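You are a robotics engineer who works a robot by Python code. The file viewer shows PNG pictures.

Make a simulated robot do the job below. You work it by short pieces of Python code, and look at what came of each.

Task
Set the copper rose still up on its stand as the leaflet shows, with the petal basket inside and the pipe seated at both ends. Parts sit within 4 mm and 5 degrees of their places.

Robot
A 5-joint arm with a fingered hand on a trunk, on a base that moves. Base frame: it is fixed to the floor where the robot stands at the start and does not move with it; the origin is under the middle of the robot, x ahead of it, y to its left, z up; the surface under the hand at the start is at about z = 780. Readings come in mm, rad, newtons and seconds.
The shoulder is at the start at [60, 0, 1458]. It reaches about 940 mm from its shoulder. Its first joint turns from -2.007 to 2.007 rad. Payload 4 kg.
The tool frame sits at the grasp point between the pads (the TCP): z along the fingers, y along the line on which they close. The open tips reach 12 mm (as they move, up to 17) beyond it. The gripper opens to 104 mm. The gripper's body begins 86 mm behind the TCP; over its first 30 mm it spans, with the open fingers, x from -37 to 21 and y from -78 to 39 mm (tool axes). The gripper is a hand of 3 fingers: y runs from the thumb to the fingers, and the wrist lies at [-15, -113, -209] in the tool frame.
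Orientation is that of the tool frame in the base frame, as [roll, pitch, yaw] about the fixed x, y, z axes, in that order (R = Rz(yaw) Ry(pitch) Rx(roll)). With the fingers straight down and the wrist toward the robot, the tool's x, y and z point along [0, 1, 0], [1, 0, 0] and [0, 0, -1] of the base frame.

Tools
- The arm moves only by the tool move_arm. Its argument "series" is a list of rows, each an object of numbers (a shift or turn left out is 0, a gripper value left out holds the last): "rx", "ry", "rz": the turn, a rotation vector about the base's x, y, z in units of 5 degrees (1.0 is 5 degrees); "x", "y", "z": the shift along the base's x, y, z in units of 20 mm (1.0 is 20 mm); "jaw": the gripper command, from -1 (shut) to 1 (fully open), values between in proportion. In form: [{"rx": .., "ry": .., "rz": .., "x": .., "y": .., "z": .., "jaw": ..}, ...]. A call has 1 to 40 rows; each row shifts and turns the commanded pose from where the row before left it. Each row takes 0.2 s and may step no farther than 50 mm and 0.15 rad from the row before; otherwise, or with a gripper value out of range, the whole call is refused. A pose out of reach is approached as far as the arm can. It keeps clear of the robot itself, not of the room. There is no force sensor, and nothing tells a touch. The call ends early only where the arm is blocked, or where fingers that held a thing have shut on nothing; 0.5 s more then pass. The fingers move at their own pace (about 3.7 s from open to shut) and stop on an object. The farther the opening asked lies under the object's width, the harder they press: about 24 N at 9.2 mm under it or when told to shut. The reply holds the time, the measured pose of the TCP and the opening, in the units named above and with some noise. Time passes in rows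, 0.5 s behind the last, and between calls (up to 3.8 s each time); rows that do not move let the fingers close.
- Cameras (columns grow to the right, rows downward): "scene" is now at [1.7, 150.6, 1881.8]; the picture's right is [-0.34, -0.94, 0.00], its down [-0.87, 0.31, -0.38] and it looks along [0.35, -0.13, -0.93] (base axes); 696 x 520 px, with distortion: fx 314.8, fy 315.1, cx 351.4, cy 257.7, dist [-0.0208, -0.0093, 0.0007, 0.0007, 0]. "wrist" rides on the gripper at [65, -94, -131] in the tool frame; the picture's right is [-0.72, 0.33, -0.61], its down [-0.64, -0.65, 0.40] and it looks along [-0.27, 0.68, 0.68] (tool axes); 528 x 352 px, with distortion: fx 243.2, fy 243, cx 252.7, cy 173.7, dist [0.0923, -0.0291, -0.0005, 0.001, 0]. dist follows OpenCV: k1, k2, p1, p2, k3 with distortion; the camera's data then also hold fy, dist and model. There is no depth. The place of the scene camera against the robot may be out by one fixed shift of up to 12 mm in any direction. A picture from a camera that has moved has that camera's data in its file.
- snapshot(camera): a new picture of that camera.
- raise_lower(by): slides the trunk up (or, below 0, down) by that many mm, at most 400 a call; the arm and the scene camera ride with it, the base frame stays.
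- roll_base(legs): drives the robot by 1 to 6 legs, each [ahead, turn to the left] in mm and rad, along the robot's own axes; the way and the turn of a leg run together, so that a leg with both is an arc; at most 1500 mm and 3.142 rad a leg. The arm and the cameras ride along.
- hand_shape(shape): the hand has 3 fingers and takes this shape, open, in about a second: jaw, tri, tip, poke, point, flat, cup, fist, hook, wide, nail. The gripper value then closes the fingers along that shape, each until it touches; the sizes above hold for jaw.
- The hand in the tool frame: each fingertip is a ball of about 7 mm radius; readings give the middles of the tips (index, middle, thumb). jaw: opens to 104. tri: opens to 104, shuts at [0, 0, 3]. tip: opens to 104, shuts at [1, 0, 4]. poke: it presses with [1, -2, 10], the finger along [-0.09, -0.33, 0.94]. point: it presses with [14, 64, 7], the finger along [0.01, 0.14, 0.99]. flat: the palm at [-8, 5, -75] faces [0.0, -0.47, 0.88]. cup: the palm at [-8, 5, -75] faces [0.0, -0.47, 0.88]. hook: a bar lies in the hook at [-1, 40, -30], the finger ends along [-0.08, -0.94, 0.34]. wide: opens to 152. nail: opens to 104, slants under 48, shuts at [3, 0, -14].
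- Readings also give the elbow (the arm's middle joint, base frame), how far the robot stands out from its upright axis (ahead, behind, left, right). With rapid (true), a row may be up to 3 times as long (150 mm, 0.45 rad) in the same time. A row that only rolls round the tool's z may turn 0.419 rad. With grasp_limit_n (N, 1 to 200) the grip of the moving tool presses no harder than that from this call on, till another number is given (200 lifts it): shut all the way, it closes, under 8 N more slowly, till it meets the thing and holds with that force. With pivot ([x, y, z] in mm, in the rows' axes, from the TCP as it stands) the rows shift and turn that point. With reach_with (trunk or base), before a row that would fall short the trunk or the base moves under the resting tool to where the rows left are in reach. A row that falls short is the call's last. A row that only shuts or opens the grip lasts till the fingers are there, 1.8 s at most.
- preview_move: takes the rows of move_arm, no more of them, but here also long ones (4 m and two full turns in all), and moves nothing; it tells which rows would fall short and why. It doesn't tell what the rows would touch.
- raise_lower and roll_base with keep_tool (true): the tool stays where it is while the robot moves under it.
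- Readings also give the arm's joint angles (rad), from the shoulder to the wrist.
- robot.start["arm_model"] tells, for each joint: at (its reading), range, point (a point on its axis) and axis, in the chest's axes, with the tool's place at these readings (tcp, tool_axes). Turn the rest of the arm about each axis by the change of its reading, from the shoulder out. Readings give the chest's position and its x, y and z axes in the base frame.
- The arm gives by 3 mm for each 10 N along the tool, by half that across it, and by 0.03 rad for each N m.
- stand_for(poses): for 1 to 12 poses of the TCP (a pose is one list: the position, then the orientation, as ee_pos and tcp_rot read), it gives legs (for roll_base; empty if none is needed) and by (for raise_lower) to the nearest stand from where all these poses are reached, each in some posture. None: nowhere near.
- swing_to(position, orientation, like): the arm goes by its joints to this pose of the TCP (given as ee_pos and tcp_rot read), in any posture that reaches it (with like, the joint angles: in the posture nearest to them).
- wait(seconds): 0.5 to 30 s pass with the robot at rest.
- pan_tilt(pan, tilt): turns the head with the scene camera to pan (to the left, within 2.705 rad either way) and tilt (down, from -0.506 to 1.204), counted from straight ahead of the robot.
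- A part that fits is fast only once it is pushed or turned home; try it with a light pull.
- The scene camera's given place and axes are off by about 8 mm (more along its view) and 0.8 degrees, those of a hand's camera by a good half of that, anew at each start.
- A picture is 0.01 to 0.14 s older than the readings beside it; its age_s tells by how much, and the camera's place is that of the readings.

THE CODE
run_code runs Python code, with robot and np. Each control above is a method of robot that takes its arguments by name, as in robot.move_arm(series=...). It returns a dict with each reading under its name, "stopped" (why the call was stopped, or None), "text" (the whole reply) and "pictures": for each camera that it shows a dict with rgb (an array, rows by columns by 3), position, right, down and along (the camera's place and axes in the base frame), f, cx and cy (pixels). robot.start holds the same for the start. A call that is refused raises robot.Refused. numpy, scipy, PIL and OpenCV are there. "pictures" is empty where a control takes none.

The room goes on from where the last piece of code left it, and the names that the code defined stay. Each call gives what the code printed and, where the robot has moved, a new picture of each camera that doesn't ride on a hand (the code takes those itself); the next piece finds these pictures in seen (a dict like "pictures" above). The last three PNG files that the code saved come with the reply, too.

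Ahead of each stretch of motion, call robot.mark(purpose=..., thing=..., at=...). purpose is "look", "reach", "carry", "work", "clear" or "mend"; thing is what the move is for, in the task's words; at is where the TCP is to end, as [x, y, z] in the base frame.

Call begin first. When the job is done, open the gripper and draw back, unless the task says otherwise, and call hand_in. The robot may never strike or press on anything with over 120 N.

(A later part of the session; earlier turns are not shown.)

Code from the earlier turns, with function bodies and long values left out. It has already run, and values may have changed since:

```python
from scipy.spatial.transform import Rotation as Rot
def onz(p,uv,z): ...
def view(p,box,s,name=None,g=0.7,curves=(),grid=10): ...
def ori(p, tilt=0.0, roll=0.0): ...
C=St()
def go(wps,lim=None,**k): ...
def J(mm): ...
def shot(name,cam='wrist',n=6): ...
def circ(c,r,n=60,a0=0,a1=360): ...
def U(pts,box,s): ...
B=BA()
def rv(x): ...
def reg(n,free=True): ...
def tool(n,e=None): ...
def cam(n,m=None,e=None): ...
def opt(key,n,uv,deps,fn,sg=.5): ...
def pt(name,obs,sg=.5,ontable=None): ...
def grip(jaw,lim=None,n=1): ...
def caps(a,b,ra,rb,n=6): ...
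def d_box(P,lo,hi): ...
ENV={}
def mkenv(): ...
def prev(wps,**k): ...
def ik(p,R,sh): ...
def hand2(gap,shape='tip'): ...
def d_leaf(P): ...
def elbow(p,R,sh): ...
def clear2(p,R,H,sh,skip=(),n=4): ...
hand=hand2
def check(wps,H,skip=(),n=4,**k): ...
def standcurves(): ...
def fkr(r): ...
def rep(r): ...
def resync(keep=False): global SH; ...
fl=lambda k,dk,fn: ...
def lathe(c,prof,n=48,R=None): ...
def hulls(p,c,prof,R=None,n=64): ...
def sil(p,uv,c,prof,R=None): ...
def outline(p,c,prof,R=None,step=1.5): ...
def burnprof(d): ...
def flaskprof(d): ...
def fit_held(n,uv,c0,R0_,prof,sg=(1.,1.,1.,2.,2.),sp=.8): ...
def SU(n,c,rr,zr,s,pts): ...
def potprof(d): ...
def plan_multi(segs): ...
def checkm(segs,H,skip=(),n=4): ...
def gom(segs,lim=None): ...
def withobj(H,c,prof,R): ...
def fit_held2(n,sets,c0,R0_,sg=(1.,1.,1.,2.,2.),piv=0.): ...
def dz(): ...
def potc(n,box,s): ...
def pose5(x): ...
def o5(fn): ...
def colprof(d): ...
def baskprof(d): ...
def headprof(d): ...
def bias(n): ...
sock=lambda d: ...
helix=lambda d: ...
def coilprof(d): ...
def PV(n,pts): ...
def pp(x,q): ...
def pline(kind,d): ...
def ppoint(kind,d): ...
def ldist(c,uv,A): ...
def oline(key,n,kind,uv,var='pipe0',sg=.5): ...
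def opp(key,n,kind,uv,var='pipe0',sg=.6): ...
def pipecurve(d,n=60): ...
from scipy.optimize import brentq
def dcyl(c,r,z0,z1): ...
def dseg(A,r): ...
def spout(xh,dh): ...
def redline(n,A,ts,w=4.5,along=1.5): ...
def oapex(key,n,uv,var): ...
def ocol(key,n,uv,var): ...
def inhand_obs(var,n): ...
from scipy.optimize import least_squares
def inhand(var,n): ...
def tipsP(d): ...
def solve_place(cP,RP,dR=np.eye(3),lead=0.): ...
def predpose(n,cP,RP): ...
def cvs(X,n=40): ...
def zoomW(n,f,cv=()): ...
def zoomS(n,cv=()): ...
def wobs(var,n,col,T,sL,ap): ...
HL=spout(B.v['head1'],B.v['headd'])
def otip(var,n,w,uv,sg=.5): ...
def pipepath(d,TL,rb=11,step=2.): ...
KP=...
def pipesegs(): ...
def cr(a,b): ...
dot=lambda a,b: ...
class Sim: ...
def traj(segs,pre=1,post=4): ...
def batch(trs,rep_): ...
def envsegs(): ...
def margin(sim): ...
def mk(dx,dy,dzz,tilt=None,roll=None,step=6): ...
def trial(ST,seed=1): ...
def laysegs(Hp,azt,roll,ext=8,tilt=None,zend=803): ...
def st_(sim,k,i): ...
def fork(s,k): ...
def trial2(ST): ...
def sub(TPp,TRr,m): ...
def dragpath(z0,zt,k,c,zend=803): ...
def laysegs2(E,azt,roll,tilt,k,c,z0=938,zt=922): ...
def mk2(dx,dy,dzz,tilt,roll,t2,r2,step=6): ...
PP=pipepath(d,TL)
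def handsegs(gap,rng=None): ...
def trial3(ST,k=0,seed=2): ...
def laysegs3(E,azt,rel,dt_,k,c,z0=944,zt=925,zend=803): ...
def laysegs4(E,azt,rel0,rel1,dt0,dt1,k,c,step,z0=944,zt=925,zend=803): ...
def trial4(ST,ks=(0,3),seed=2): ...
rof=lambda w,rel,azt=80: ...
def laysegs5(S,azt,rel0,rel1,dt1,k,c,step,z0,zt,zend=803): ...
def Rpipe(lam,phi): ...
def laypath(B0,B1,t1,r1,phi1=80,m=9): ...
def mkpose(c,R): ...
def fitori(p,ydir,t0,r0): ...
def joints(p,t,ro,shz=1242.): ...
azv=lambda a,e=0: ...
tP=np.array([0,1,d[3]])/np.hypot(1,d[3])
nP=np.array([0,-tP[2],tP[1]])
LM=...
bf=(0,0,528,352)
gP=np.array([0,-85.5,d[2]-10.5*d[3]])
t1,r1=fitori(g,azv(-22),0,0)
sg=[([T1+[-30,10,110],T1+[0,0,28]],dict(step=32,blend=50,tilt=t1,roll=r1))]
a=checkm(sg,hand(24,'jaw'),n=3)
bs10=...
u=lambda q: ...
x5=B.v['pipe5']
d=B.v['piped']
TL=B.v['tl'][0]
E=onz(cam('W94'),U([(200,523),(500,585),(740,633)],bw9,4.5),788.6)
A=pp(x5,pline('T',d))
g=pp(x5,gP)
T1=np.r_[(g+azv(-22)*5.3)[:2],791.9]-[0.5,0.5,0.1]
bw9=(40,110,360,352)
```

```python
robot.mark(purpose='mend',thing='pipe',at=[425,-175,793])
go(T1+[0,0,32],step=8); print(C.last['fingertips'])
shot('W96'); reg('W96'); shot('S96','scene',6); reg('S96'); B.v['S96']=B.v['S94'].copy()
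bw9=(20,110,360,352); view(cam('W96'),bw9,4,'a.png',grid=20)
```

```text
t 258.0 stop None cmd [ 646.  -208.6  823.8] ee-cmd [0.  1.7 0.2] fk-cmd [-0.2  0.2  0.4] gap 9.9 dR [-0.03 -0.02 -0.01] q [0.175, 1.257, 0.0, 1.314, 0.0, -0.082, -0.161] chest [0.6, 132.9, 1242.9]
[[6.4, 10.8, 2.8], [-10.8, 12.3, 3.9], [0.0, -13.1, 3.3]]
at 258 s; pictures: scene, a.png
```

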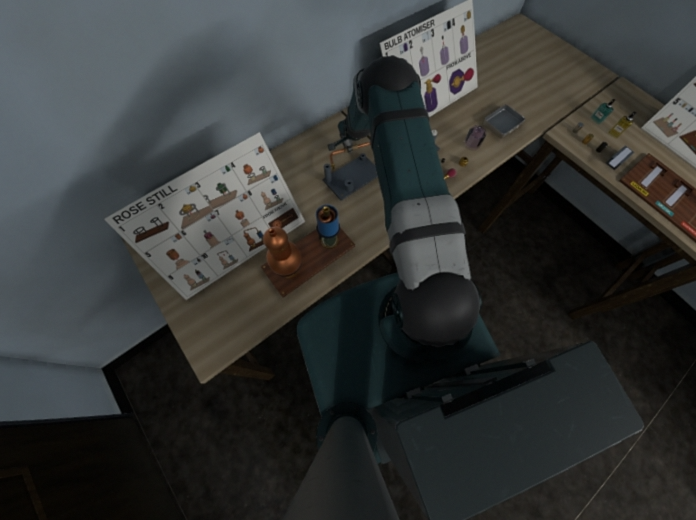

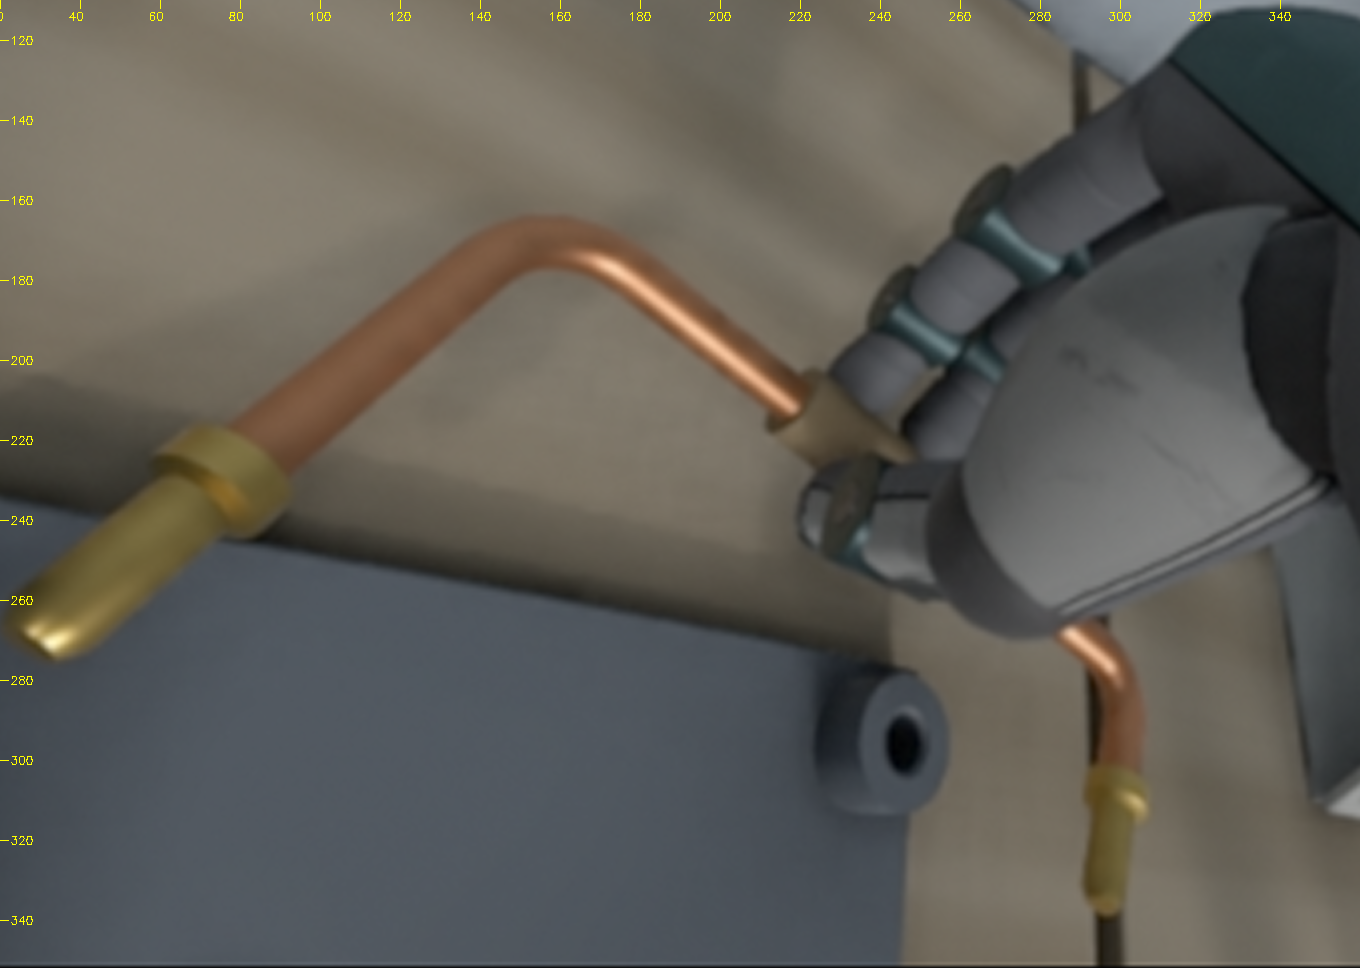

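```python
u=lambda q:U([q],bw9,4)[0]
B.var('pipe6',x5+[4,-2,31,0,0,0])
oline('pipe6','W96','T',U([(650,287),(760,378),(1085,642)],bw9,4),'pipe6',.4); oline('pipe6','W96','R',U([(310,410),(440,300)],bw9,4),'pipe6',.5)
opp('pipe6','W96','sR',u((793,402)),'pipe6'); opp('pipe6','W96','cL',u((1116,795)),'pipe6'); opp('pipe6','W96','cR',u((221,481)),'pipe6'); otip('pipe6','W96','L',u((1105,905))); otip('pipe6','W96','R',u((38,634)),1.)
B.solve(); d=B.v['piped']; TL=B.v['tl'][0]; c6,R6=inhand('pipe6','W96'); print(d.round(2),TL,(c6+R6@gP).round(1),(R6@tP).round(3),(R6@nP).round(3),bias('W96').round(1))
PP=pipepath(d,TL); tt=R6@tP
g2=np.array([420,-170,792.6]); s_=least_squares(lambda v:[(ori(g2,*v)@tt)[2],ori(g2,*v)[2,1]],[-1.29,2.9]); t2,r2=s_.x; R2_=ori(g2,t2,r2); print(t2,r2,np.degrees(np.arctan2(*(R2_@tt)[1::-1])))
H6=hand(10,'jaw'); H6['wrist']=caps((-15,-52,-127),(-15,-113,-209),35,50); H6['obj']=np.c_[c6+PP@R6.T,np.full(len(PP),4.)]
sg=[([C.p+[-35,-5,50],[540,-205,890]],dict(step=24,tilt=-.25,roll=.35,ease=False)),([[470,-190,890],g2+[8,-3,50]],dict(step=24,tilt=t2,roll=r2,ease=False)),(g2+[0,0,12],dict(step=12))]
checkm(sg,H6,n=7)
print({k:(g2+R2_@(c6+R6@np.array(q))).round() for k,q in KP.items()})
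rows,_=plan_multi(sg); print(len(rows)); print(robot.preview_move(series=rows[:40])['text'])
```

```text
[149.97  55.18  13.53   0.16  24.52] 17.87172817372819 [ 2.8 -0.8  5.8] [-0.989  0.061  0.132] [0.08  0.986 0.148] [0.8 0.5 0.2]
-1.3030474791510525 2.9230675322541066 66.38662247716636
joints [ 0.97  1.18 -0.06] [1.35 1.64 1.32] rows 34
    (8.5, 'obj', 'postL', [641.0, -209.0, 831.0])
    (12.8, 'index', 'table', [420.0, -170.0, 805.0])
    (14.1, 'thumb', 'table', [420.0, -170.0, 805.0])
    (14.5, 'obj', 'table', [420.0, -170.0, 805.0])
    (15.1, 'middle', 'table', [420.0, -170.0, 805.0])
    (18.2, 'obj', 'postC', [424.0, -172.0, 824.0])
    (20.3, 'obj', 'postR', [641.0, -209.0, 831.0])
{'tipL': array([ 490., -116.,  793.]), 'cL': array([ 476., -107.,  791.]), 'bendL': array([456., -98., 787.]), 'sL': array([ 434., -139.,  786.]), 'sR': array([ 414., -185.,  786.]), 'bendR': array([ 398., -231.,  787.]), 'cR': array([ 441., -263.,  795.]), 'tipR': array([ 455., -272.,  798.]), 'cog': array([ 432., -179.,  789.])}
34
every row is in reach
fingertips at the last pose, as now bent (base frame): [[409.0, -170.0, 801.0], [416.0, -155.0, 803.0], [433.0, -176.0, 802.0]]
at 258 s; pictures: scene
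```

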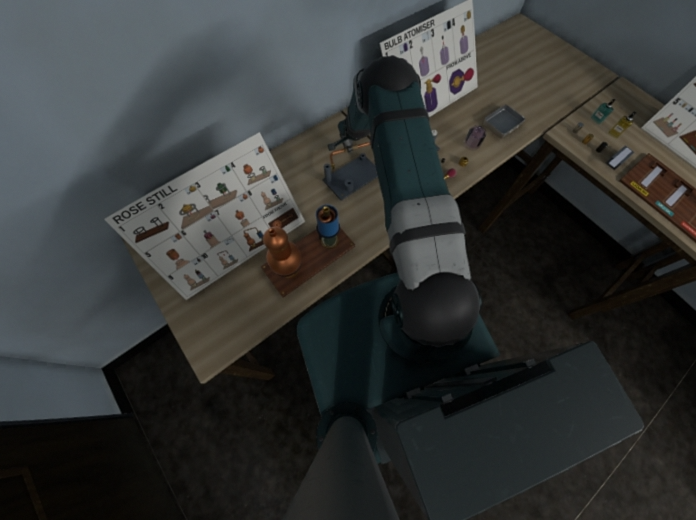

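```python
g2=np.array([421,-166,793.4]); r2=2.965; t2=brentq(lambda t:ori(g2,t,r2)[2,1],-1.5,-1.1); R2_=ori(g2,t2,r2); print(t2,np.degrees(np.arctan2(*(R2_@tt)[1::-1])))
sg=[([C.p+[-15,-14,45],[540,-205,890]],dict(step=24,tilt=-.25,roll=.35,ease=False)),([[470,-190,890],g2+[6,-3,50]],dict(step=24,tilt=t2,roll=r2,ease=False)),(g2+[0,0,12],dict(step=12))]
print({k:(g2+R2_@(c6+R6@np.array(q))).round() for k,q in KP.items()})
robot.mark(purpose='mend',thing='pipe',at=g2.tolist())
if checkm(sg,H6,n=4)>5 and 'every row' in robot.preview_move(series=plan_multi(sg)[0])['text']:
    gom(sg); shot('W97'); reg('W97'); x7=predpose('W97',c6,R6)
    view(cam('W97'),(0,40,400,352),3.2,'a.png',grid=20,curves=[pp(x7,PP[::3]),[B.v[k] for k in LM]])
```

```text
-1.2989913356349165 65.15433244348365
{'tipL': array([ 492., -113.,  792.]), 'cL': array([ 478., -104.,  789.]), 'bendL': array([458., -95., 786.]), 'sL': array([ 435., -136.,  786.]), 'sR': array([ 414., -181.,  788.]), 'bendR': array([ 398., -226.,  789.]), 'cR': array([ 440., -259.,  798.]), 'tipR': array([ 454., -268.,  801.]), 'cog': array([ 433., -175.,  790.])}
joints [ 0.97  1.2  -0.05] [1.34 1.64 1.3 ] rows 35
    (9.8, 'obj', 'postL', [643.0, -211.0, 832.0])
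    (13.5, 'obj', 'table', [421.0, -166.0, 805.0])
    (13.8, 'index', 'table', [421.0, -166.0, 805.0])
    (14.9, 'thumb', 'table', [421.0, -166.0, 805.0])
t 265.4 stop None cmd [ 421.  -166.   805.4] ee-cmd [ 2.3  0.2 -0.4] fk-cmd [1.1 0.1 0.6] gap 7.2 dR [0.22 0.05 0.32] q [0.295, 1.34, 0.0, 1.19, 0.0, 1.267, 2.962] chest [0.6, 132.9, 1242.9]
at 265 s; pictures: scene, a.png
```

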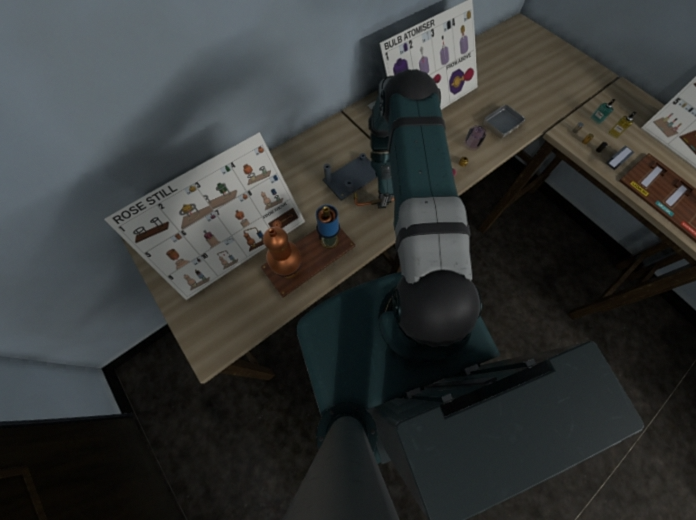

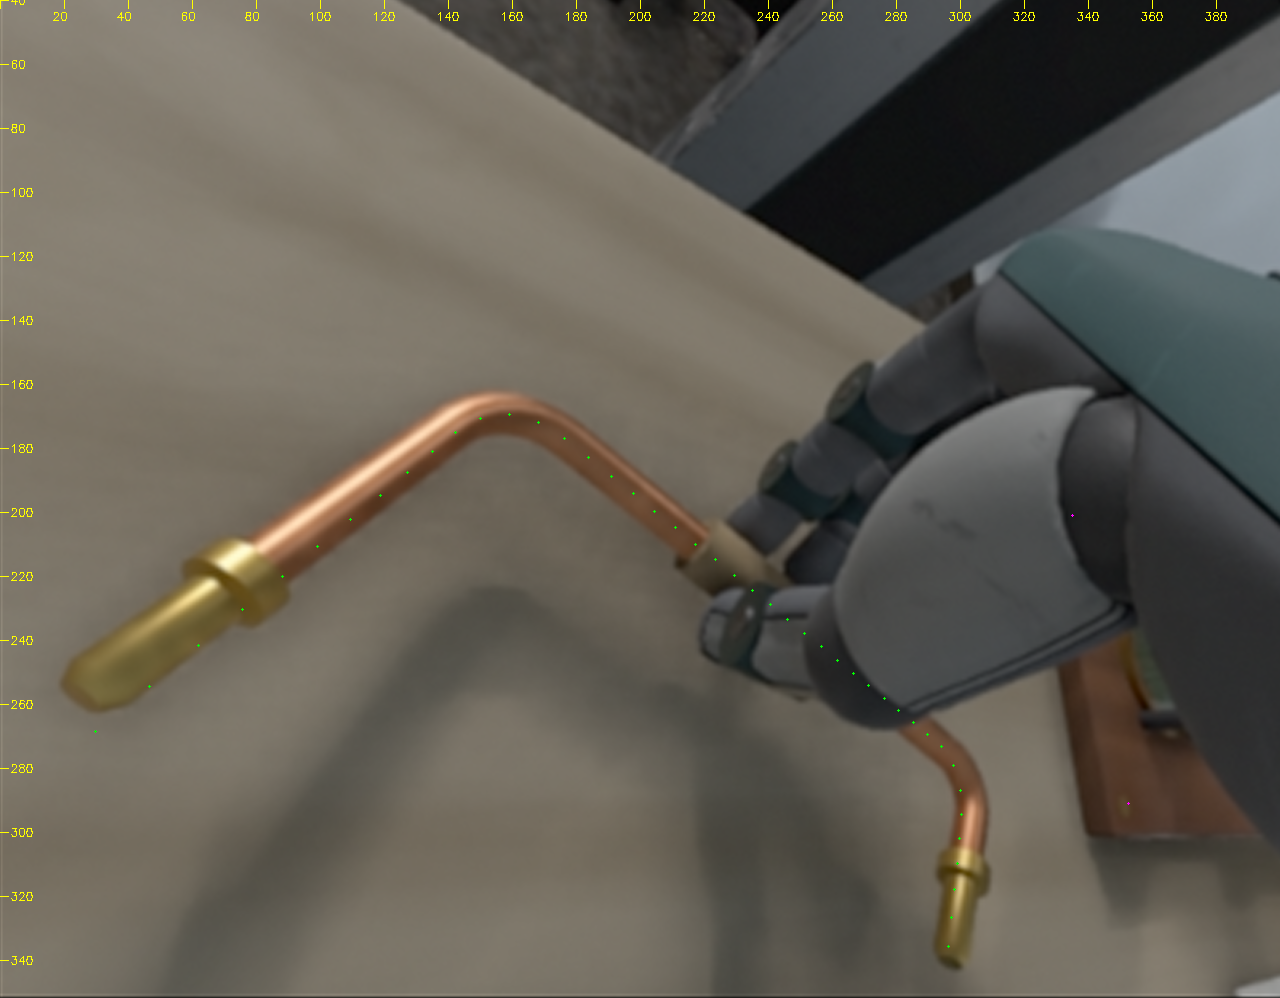

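```python
print(C.last['fingertips'])
go(g2+[0,0,-.3],step=6); grip(J(26)); 
shot('W98'); reg('W98')
bw10=(0,40,400,352)
view(cam('W98'),bw10,3.2,'a.png',grid=20,curves=[[B.v[k] for k in LM]])
u=lambda q:U([q],bw10,3.2)[0]
B.var('pipe7',x7.copy()); pt('sD',dict(W97=u((1126,805))),.6)
oline('pipe7','W97','T',U([(590,453),(680,528),(925,738)],bw10,3.2),'pipe7',.4); oline('pipe7','W97','R',U([(310,530),(420,450)],bw10,3.2),'pipe7',.5)
opp('pipe7','W97','sR',u((699,543)),'pipe7'); opp('pipe7','W97','cL',u((963,872)),'pipe7'); opp('pipe7','W97','cR',u((237,582)),'pipe7'); otip('pipe7','W97','L',u((951,961))); otip('pipe7','W97','R',u((76,693)),1.)
B.solve(); c7,R7=inhand('pipe7','W97'); c6,R6=inhand('pipe6','W96')
for c_,R_ in ((c6,R6),(c7,R7)): print((c_+R_@gP).round(1),(R_@tP).round(3),(R_@nP).round(3))
print(B.v['piped'],B.v['tl'])
```

```text
[[5.4, 11.7, 5.2], [-11.2, 10.7, 4.1], [0.0, -13.1, 3.3]]
t 266.3 stop None cmd [ 421.  -166.   793.1] ee-cmd [ 2.5 -0.5  0.6] fk-cmd [1.  0.1 1.2] gap 7.2 dR [0.22 0.05 0.32] q [0.295, 1.372, 0.0, 1.162, 0.0, 1.264, 2.962] chest [0.7, 132.9, 1242.9]
t 267.5 stop None cmd [ 421.  -166.   793.1] ee-cmd [ 2.4 -0.5  0.9] fk-cmd [ 1.2 -0.1  1.7] gap 26.2 dR [0.22 0.05 0.32] q [0.295, 1.37, 0.0, 1.164, 0.0, 1.262, 2.962] chest [0.5, 132.9, 1242.9]
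[[5.9, 20.4, 3.4], [-10.8, 20.6, 4.3], [0.6, -21.0, 2.8]]
[ 2.6 -0.1  6.3] [-0.99   0.057  0.129] [0.076 0.986 0.149]
[ 2.9 -0.5  5.4] [-0.994  0.021  0.106] [0.038 0.986 0.161]
[149.90252906  55.92512188  13.1280854    0.16297218  24.51001684] [18.16056307]
at 268 s; pictures: scene, a.png
```

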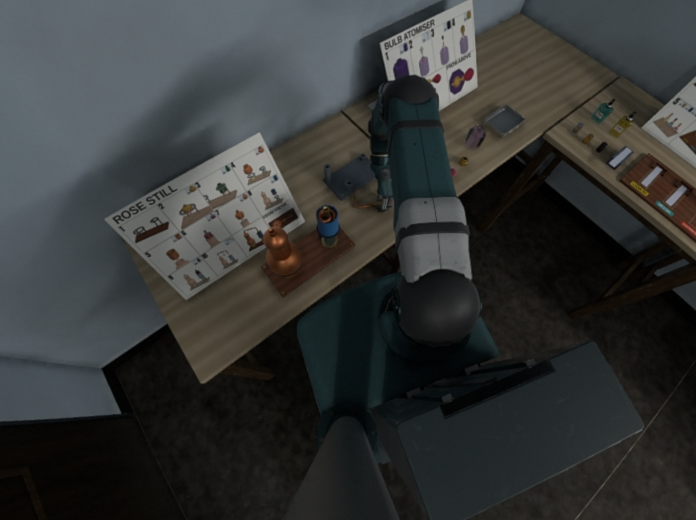

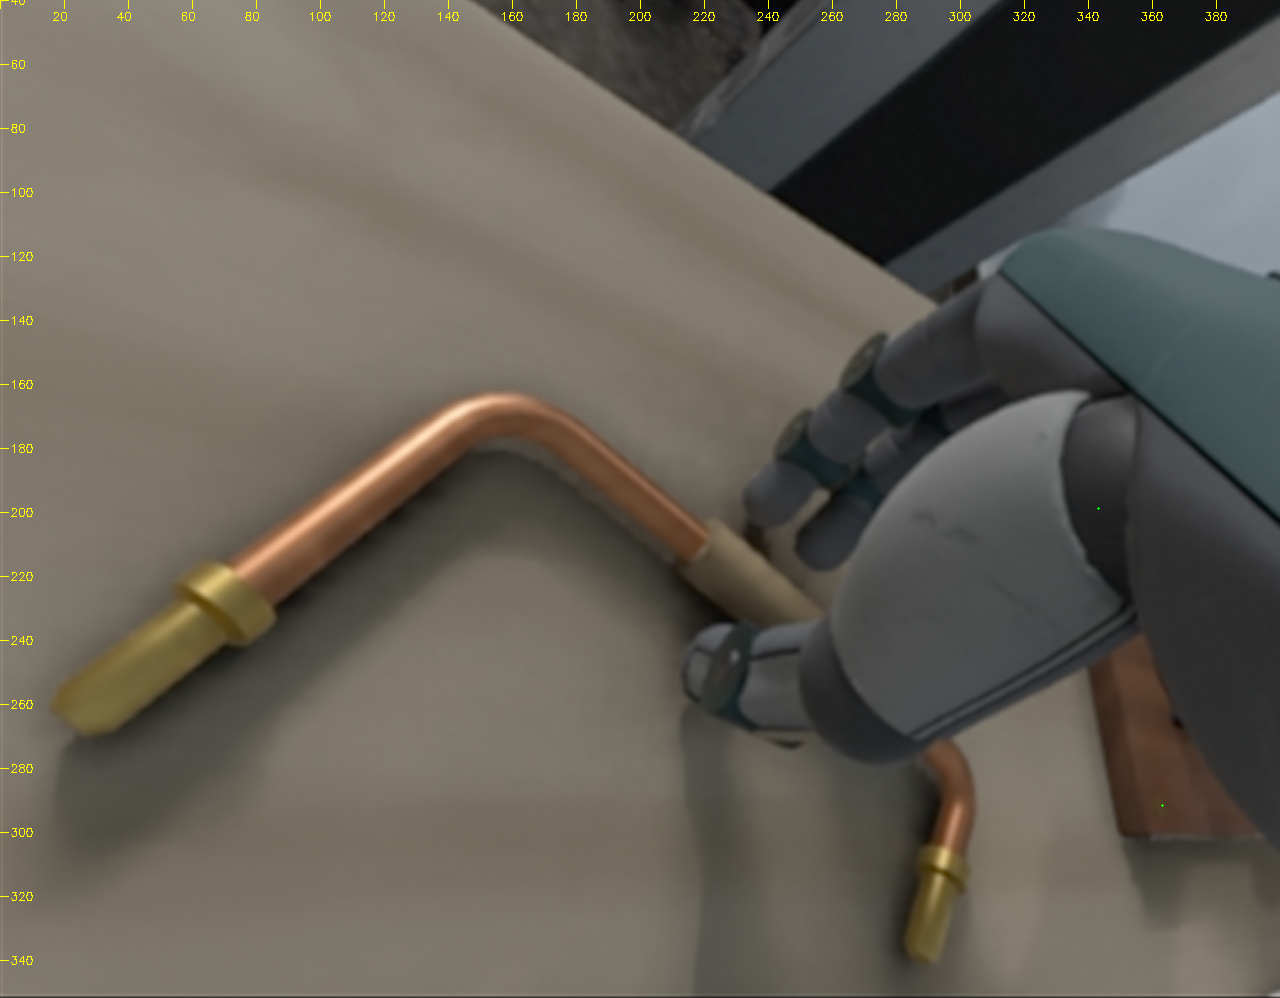

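```python
B.var('pipe8',B.v['pipe7']-[0,0,12,0,0,0]); pt('sD',dict(W98=u((1161,807))),1.)
oline('pipe8','W98','T',U([(590,452),(680,530)],bw10,3.2),'pipe8',.4); oline('pipe8','W98','R',U([(300,553),(420,459)],bw10,3.2),'pipe8',.5)
opp('pipe8','W98','sR',u((701,548)),'pipe8'); opp('pipe8','W98','cL',u((942,869)),'pipe8'); opp('pipe8','W98','cR',u((225,603)),'pipe8'); otip('pipe8','W98','L',u((921,956))); otip('pipe8','W98','R',u((67,720)),1.)
B.add(('pipe8','z'),['pipe8','piped'],lambda x,d:(pp(x,[ppoint('sL',d),ppoint('sR',d),ppoint('cR',d)])[:,2]-786.8)/.5)
B.solve(); x8=B.v['pipe8']; d=B.v['piped']; TL=B.v['tl'][0]; PP=pipepath(d,TL); HL=spout(B.v['head1'],B.v['headd']); HR=B.v['socktop']
tP=np.array([0,1,d[3]])/np.hypot(1,d[3]); nP=np.array([0,-tP[2],tP[1]]); gP=np.array([0,-79,d[2]-4*d[3]])
t8=rv(x8[3:])@tP; g=pp(x8,gP); print(g.round(1),np.degrees(np.arctan2(t8[1],t8[0])),bias('W98').round(1),d.round(2),HL.round(1),HR.round(1))
Rf=rv([0,0,-1.05]); g3=HL+[5.5,0,2]+Rf@gP
for e in (-2,0,2):
    t,ro=fitori(g3,-Rf@rv([e,0,0])@nP,-1.57,0); print('place',e,round(t,3),round(ro,3),(ori(g3,t,ro).T@Rf@tP).round(3))
for a in (56,58,60,62,64,66):
    t,ro=fitori(g,azv(a-90),0,0); print('pick',a,round(t,3),round(ro,3),(ori(g,t,ro).T@t8).round(3))
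```

```text
[ 425.2 -160.6  786.7] 63.588994378797196 [1.1 1.  0.5] [149.86  56.43  12.76   0.17  24.45] [ 419.9  200.1 1029.3] [417.3  49.9 976.6]
place -2 -1.562 -0.162 [ 0.993 -0.035 -0.113]
place 0 -1.557 -0.206 [ 0.99  -0.    -0.144]
place 2 -1.551 -0.25 [ 0.984  0.035 -0.176]
pick 56 0.002 -0.09 [ 0.99  -0.132 -0.045]
pick 58 0.004 -0.13 [ 0.993 -0.097 -0.069]
pick 60 0.007 -0.17 [ 0.994 -0.063 -0.094]
pick 62 0.011 -0.209 [ 0.993 -0.028 -0.118]
pick 64 0.015 -0.249 [ 0.99   0.007 -0.143]
pick 66 0.021 -0.289 [ 0.985  0.042 -0.168]
at 268 s; pictures: none, as the robot has not moved
```

```python
t3,r3=fitori(g,azv(63.6-90),0,0); R3=ori(g,t3,r3); T3=np.r_[(g-R3[:,2]*6)[:2],792.2]-[0.7,0.4,0]
sg=[([C.p+[0,0,35],C.p+[5,-5,60]],dict(step=16,tilt=-1.15,roll=2.7,ease=False)),(T3+[0,0,55],dict(step=20,tilt=-.1,roll=0.,ease=False)),(T3+[0,0,18],dict(step=14,tilt=t3,roll=r3))]
Hh=hand(26,'jaw'); Hh['wrist']=caps((-15,-52,-127),(-15,-113,-209),35,50)
ENV['pipe']=dseg(pp(x8,pline('T',d)),6)
a=checkm(sg,Hh,skip=('table',),n=5); checkm(sg,Hh,n=4); checkm(sg+[(T3,{})],Hh,skip=('table',),n=5)
robot.mark(purpose='mend',thing='pipe',at=T3.tolist())
if a>2:
    gom(sg); shot('W99'); reg('W99')
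    view(cam('W99'),bw10,3.2,'a.png',grid=20,curves=[pp(x8,PP[::3]),[B.v[k] for k in LM]])
```

```text
joints [ 0.92  1.22 -0.68] [1.33 2.11 1.22] rows 32
    (9.7, 'thumb', 'pipe', [421.0, -166.0, 802.0])
    (10.7, 'index', 'pipe', [421.0, -166.0, 802.0])
    (11.6, 'middle', 'pipe', [421.0, -166.0, 802.0])
    (54.5, 'thenar', 'pipe', [421.0, -166.0, 802.0])
    (57.9, 'cam', 'bucket', [425.0, -160.0, 810.0])
joints [ 0.92  1.22 -0.68] [1.33 2.11 1.22] rows 32
    (9.6, 'index', 'table', [421.0, -166.0, 802.0])
    (9.7, 'thumb', 'pipe', [421.0, -166.0, 802.0])
    (10.7, 'index', 'pipe', [421.0, -166.0, 802.0])
    (11.6, 'middle', 'pipe', [421.0, -166.0, 802.0])
joints [ 0.92  1.22 -0.7 ] [1.33 2.11 1.22] rows 33
    (6.9, 'index', 'pipe', [425.0, -160.0, 792.0])
    (7.1, 'middle', 'pipe', [425.0, -160.0, 792.0])
    (7.9, 'thumb', 'pipe', [425.0, -160.0, 792.0])
    (47.4, 'thenar', 'pipe', [425.0, -160.0, 792.0])
    (51.8, 'index', 'plate', [425.0, -160.0, 792.0])
t 274.3 stop None cmd [ 424.9 -160.3  810.2] ee-cmd [ 2.6 -0.7  2.9] fk-cmd [ 1.9 -1.3  2.7] gap 25.5 dR [ 0.07 -0.26 -0.16] q [0.314, 1.058, 0.0, 2.101, 0.0, -0.681, -0.237] chest [0.6, 132.9, 1242.9]
at 274 s; pictures: scene, a.png
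```

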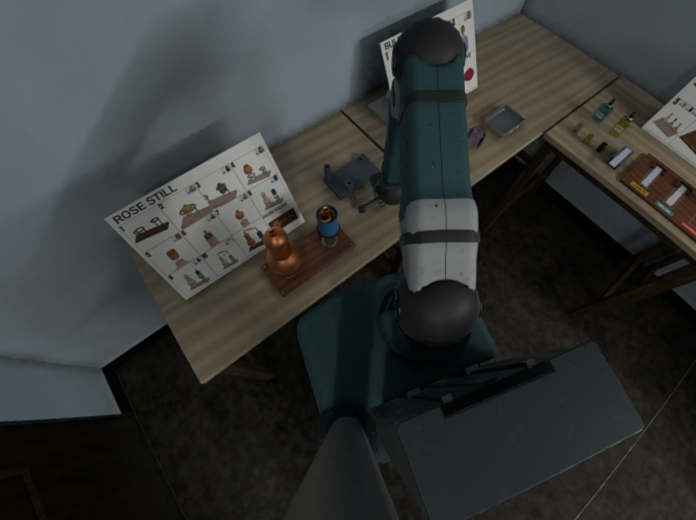

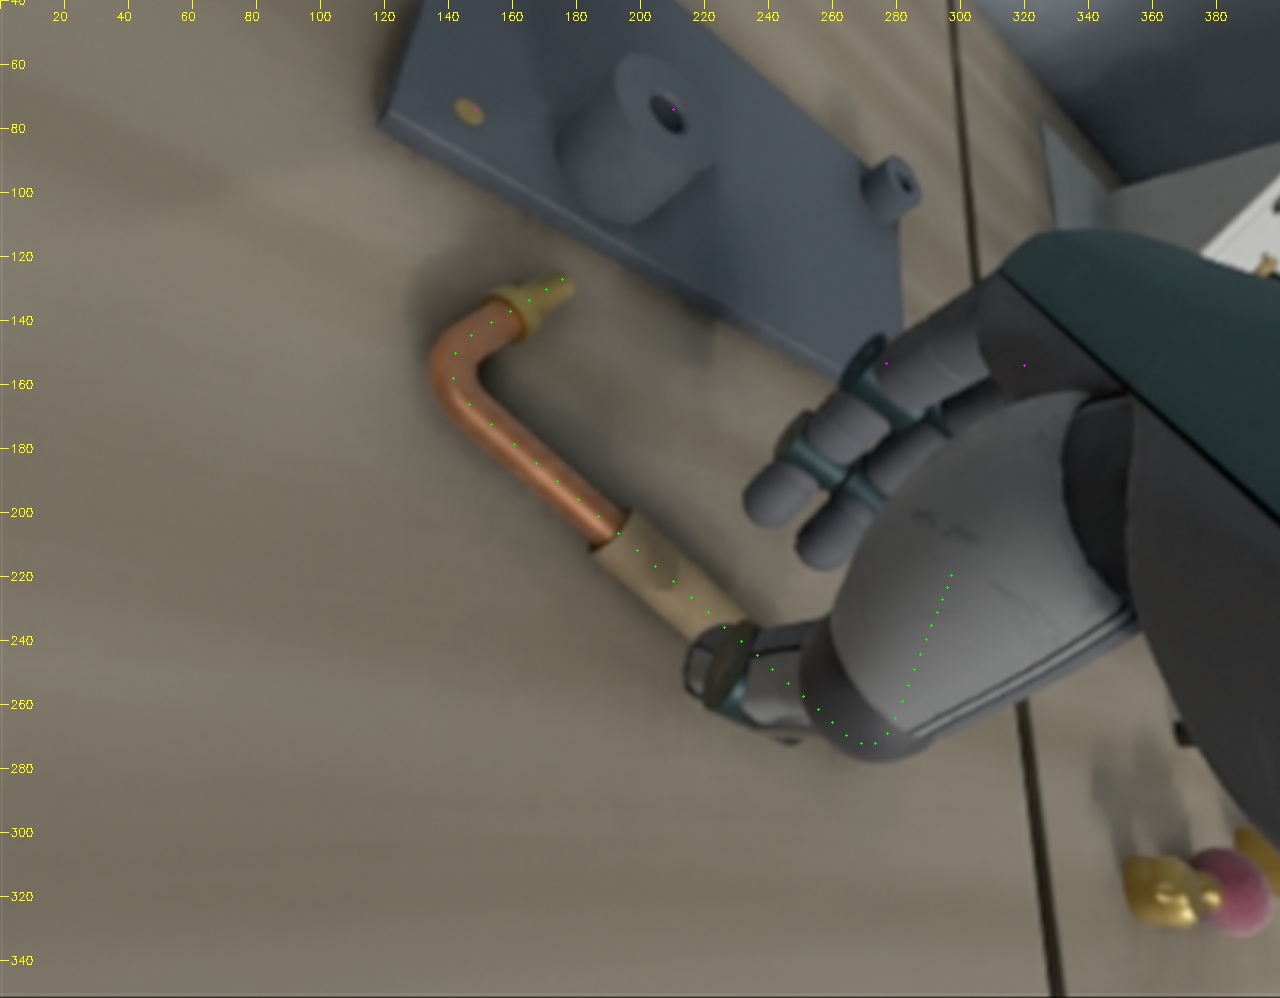

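```python
for k,q in dict(ps1=(469,111),posth=(669,113)).items(): pt(k,dict(W99=u(q)),.4)
oline('pipe8','W99','T',U([(500,433),(580,503),(690,599)],bw10,3.2),'pipe8',.4); opp('pipe8','W99','sL',u((611,529)),'pipe8'); opp('pipe8','W99','cL',u((513,312)),'pipe8'); otip('pipe8','W99','L',u((564,282)))
B.solve(); x8=B.v['pipe8']; g=pp(x8,gP); b9=bias('W99'); print(g.round(1),b9.round(1),B.v['piped'].round(2))
T3=np.r_[(g-R3[:,2]*6+R3[:,1]*.4)[:2],792.4]-b9
go(T3,step=6); print(dz())
grip(-1,8); print(dz())
shot('W100'); reg('W100',False)
view(cam('W100'),(110,40,360,300),4.5,'a.png',grid=20,curves=[pp(x8,PP[::3]),[B.v[k] for k in LM]])
```

```text
[ 425.3 -161.3  786.8] [ 2.2 -1.1  1.8] [149.78  56.33  12.89   0.16  24.37]
t 275.6 stop None cmd [ 423.9 -159.6  790.6] ee-cmd [ 3.2 -1.3  3. ] fk-cmd [ 2.  -1.3  2.9] gap 25.5 dR [ 0.14 -0.24 -0.1 ] q [0.314, 1.117, 0.0, 2.065, 0.0, -0.703, -0.237] chest [0.5, 132.8, 1243.0]
2.9294650926970007
t 277.1 stop None cmd [ 423.9 -159.6  790.6] ee-cmd [ 2.1 -1.2  2.6] fk-cmd [ 1.7 -1.1  3.2] gap 7.5 dR [ 0.14 -0.24 -0.1 ] q [0.314, 1.117, 0.0, 2.066, 0.0, -0.705, -0.236] chest [0.3, 133.1, 1243.0]
[[6.6, 10.1, 5.4], [-10.7, 11.0, 2.9], [-0.2, -11.7, 3.0]]
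3.1524597301912536
at 277 s; pictures: scene, a.png
```

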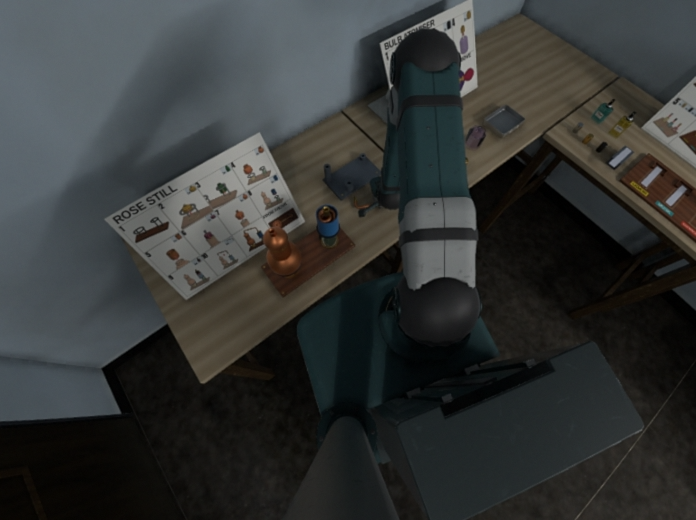

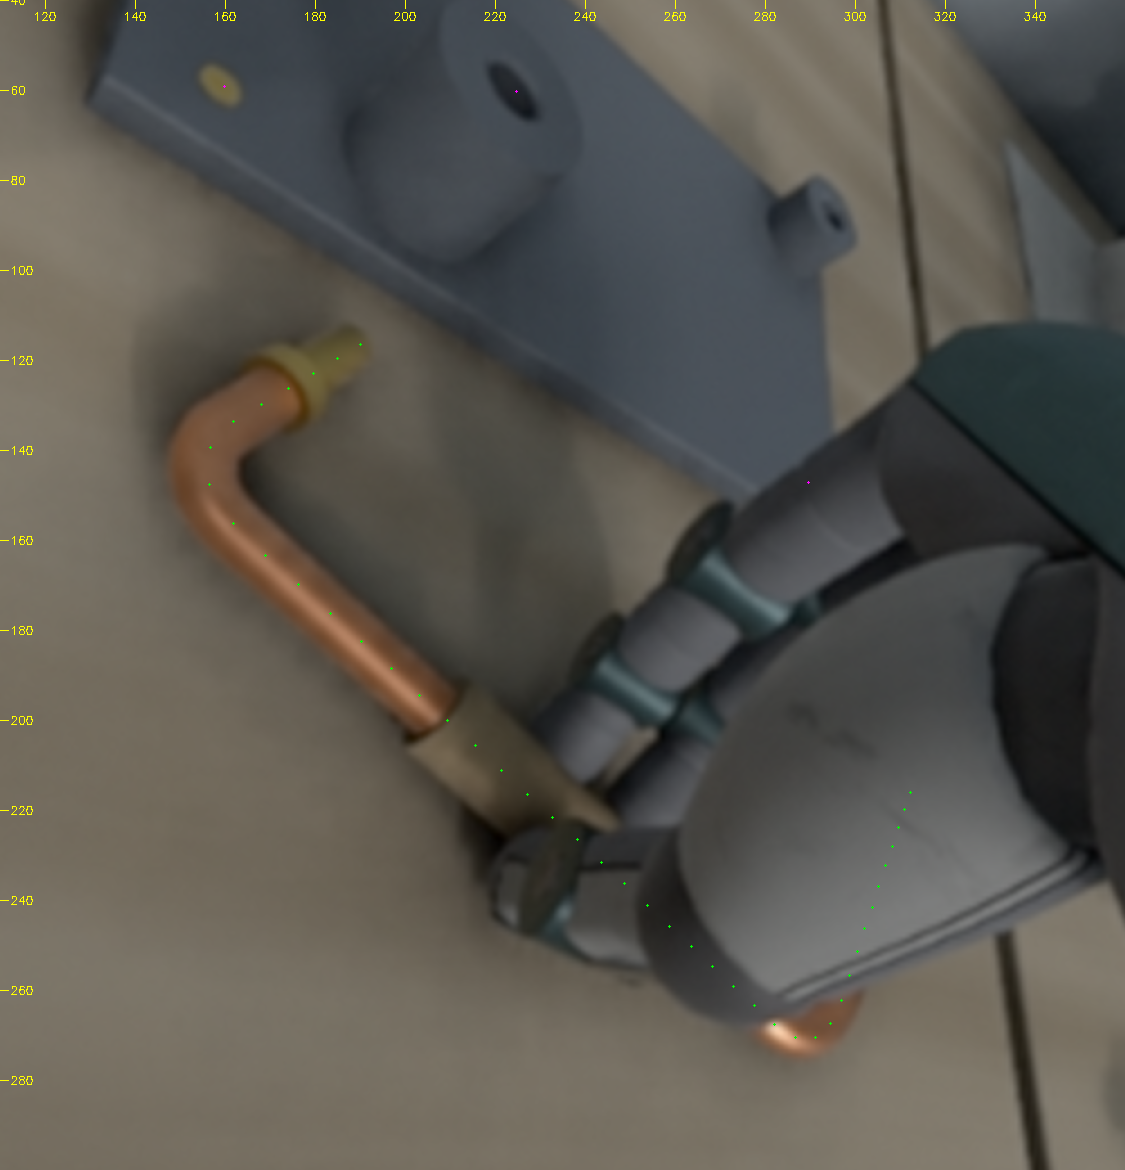

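```python
bw11=(110,40,360,300); u=lambda q:U([q],bw11,4.5)[0]
for k,q in dict(ps1=(221,86),posth=(513,91)).items(): pt(k,dict(W100=u(q)),.4)
B.var('pipe9',x8.copy())
oline('pipe9','W100','T',U([(270,561),(400,680)],bw11,4.5),'pipe9',.4); opp('pipe9','W100','sL',u((437,712)),'pipe9'); opp('pipe9','W100','cL',u((287,385)),'pipe9'); otip('pipe9','W100','L',u((355,342)))
B.add(('pipe9','z'),['pipe9','pipe8','piped'],lambda x,y,d:((pp(x,[ppoint(k,d) for k in ('sL','sR','cR')])-pp(y,[ppoint(k,d) for k in ('sL','sR','cR')]))/[1.5,1.5,.5]).ravel())
B.solve(); c9,R9=inhand('pipe9','W100'); d=B.v['piped']; TL=B.v['tl'][0]; PP=pipepath(d,TL); print((c9+R9@gP).round(1),(R9@tP).round(3),(R9@nP).round(3),tool('W100')[0],d.round(2),TL)
def solve_place(cP,RP,dR=np.eye(3),lead=0.):
    d=B.v['piped']; HL=spout(B.v['head1'],B.v['headd']); HR=B.v['socktop'].copy(); HR[2]=HL[2]-d[1]-lead
    T=cP+tipsP(d)@RP.T
    def f(v): 
        R=dR@ori(v[:3],v[3],v[4]); return (v[:3]+T@R.T-np.array([HL,HR])).ravel()
    s=least_squares(f,[425,120,1060,-1.56,-.2]); R=dR@ori(s.x[:3],*s.x[3:])
    print('lead',lead,'tcp,tilt,roll',s.x.round(3),'res',s.fun.round(2),'pipe rot',np.degrees(Rot.from_matrix(R@RP).as_rotvec()).round(2)); return s.x
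for l in (-2,2,0): v=solve_place(c9,R9,lead=l)
H9=hand(10,'jaw'); H9['wrist']=caps((-15,-52,-127),(-15,-113,-209),35,55); H9['obj']=np.c_[c9+PP[1:-1]@R9.T,np.full(len(PP)-2,4.)]; ENV.pop('pipe',None)
HOV=v[:3]+[-1,0,11]
sg=[([T3+[0,0,36]],dict(step=9,ease=False)),([T3+[0,5,150],[428,-40,1090],HOV+[0,0,28],HOV],dict(step=30,blend=60,tilt=v[3],roll=v[4]))]
checkm(sg,H9,skip=('table',),n=6); print(robot.preview_move(series=plan_multi(sg)[0])['text'])
```

```text
[ 0.4 -0.6  6.4] [ 0.99  -0.008 -0.143] [-0.009 -1.    -0.008] [ 426.27110004 -161.04736403  793.36810322] [149.78  56.16  13.     0.16  24.33] 18.287893656959778
lead -2 tcp,tilt,roll [ 422.422  122.146 1060.456   -1.506   -0.178] res [ 0.    0.14  0.05 -0.   -0.14 -0.05] pipe rot [-0.75 -2.45 -1.9 ]
lead 2 tcp,tilt,roll [ 425.5    120.841 1058.094   -1.558   -0.209] res [-0.01 -0.51 -0.2   0.01  0.51  0.2 ] pipe rot [ 0.62  0.53 -0.79]
lead 0 tcp,tilt,roll [ 424.037  121.482 1059.291   -1.533   -0.194] res [-0.   -0.18 -0.07  0.    0.18  0.07] pipe rot [-0.06 -0.88 -1.32]
joints [ 0.57  1.42 -0.7 ] [1.1  2.14 1.67] rows 25
    (6.2, 'obj', 'coil', [423.0, 121.0, 1070.0])
    (9.1, 'obj', 'head', [423.0, 121.0, 1070.0])
    (19.7, 'obj', 'plate', [424.0, -160.0, 798.0])
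    (21.0, 'obj', 'postC', [424.0, -160.0, 798.0])
    (40.0, 'obj', 'bucket', [423.0, 121.0, 1070.0])
    (49.2, 'obj', 'col', [423.0, 121.0, 1070.0])
every row is in reach
fingertips at the last pose, as now bent (base frame): [[420.0, 127.0, 1062.0], [424.0, 111.0, 1060.0], [422.0, 118.0, 1084.0]]
at 277 s; pictures: scene
```

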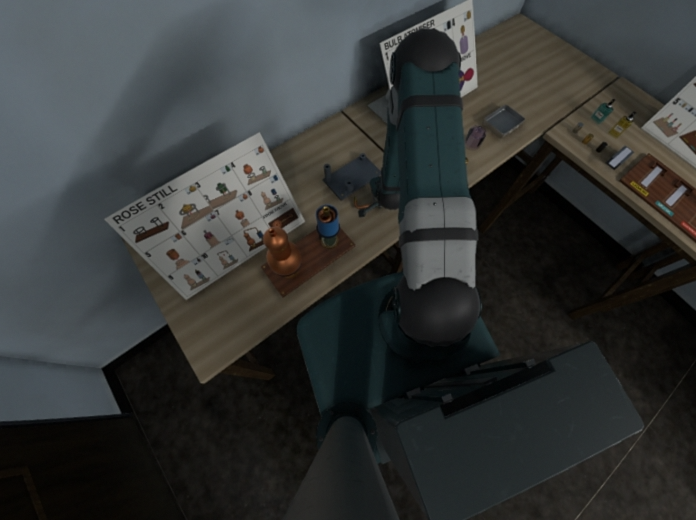

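```python
v=solve_place(c9,R9,lead=0.5); HOV=v[:3]+[-1,0,14]
sg=[([T3+[0,0,36]],dict(step=9,ease=False)),([T3+[0,5,150],[428,-40,1095],HOV+[0,0,28],HOV],dict(step=26,blend=60,tilt=v[3],roll=v[4]))]
robot.mark(purpose='carry',thing='pipe',at=(v[:3]-[0,0,15]).tolist())
gom(sg); print(C.last['fingertips'])
shot('W101'); reg('W101'); shot('S101','scene',10); reg('S101'); B.v['S101']=B.v['S94'].copy()
xa=predpose('W101',c9,R9); print(xa.round(1),(pp(xa,tipsP(d))-[HL,HR]).round(1))
def cvs(X,n=3): return [pp(X,PP[::n]),np.vstack([circ(HL,8.2)[::3],circ(HR,8.2)[::3]]),pp(X,tipsP(B.v['piped'])),[B.v[k] for k in ['ps1','ps2','sA','sB','sC','sD','posth']]]
bw12=(120,40,340,300); view(cam('W101'),bw12,5,'a.png',curves=cvs(xa),grid=20)
bs12=(250,170,365,300); view(cam('S101'),bs12,10,'b.png',curves=cvs(xa),grid=10)
```

```text
lead 0.5 tcp,tilt,roll [ 424.416  121.32  1058.995   -1.539   -0.197] res [-0.   -0.27 -0.1   0.    0.27  0.1 ] pipe rot [ 0.11 -0.52 -1.19]
t 283.3 stop None cmd [ 423.4  121.3 1073. ] ee-cmd [ 3.3 -1.2  1. ] fk-cmd [ 1.3 -0.4  1.2] gap 6.5 dR [ 0.19 -0.39 -0.04] q [-0.339, 0.932, 0.0, 1.415, 0.0, 1.682, -0.201] chest [0.5, 133.0, 1242.9]
[[6.6, 10.1, 5.4], [-10.5, 10.4, 3.9], [1.4, -12.3, 2.9]]
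[ 419.2  199.  1063.     0.2   -0.8   -1.2] [[-0.5 -1.  15.4]
 [-0.3 -0.4 11.4]]
at 283 s; pictures: scene, a.png, b.png
```

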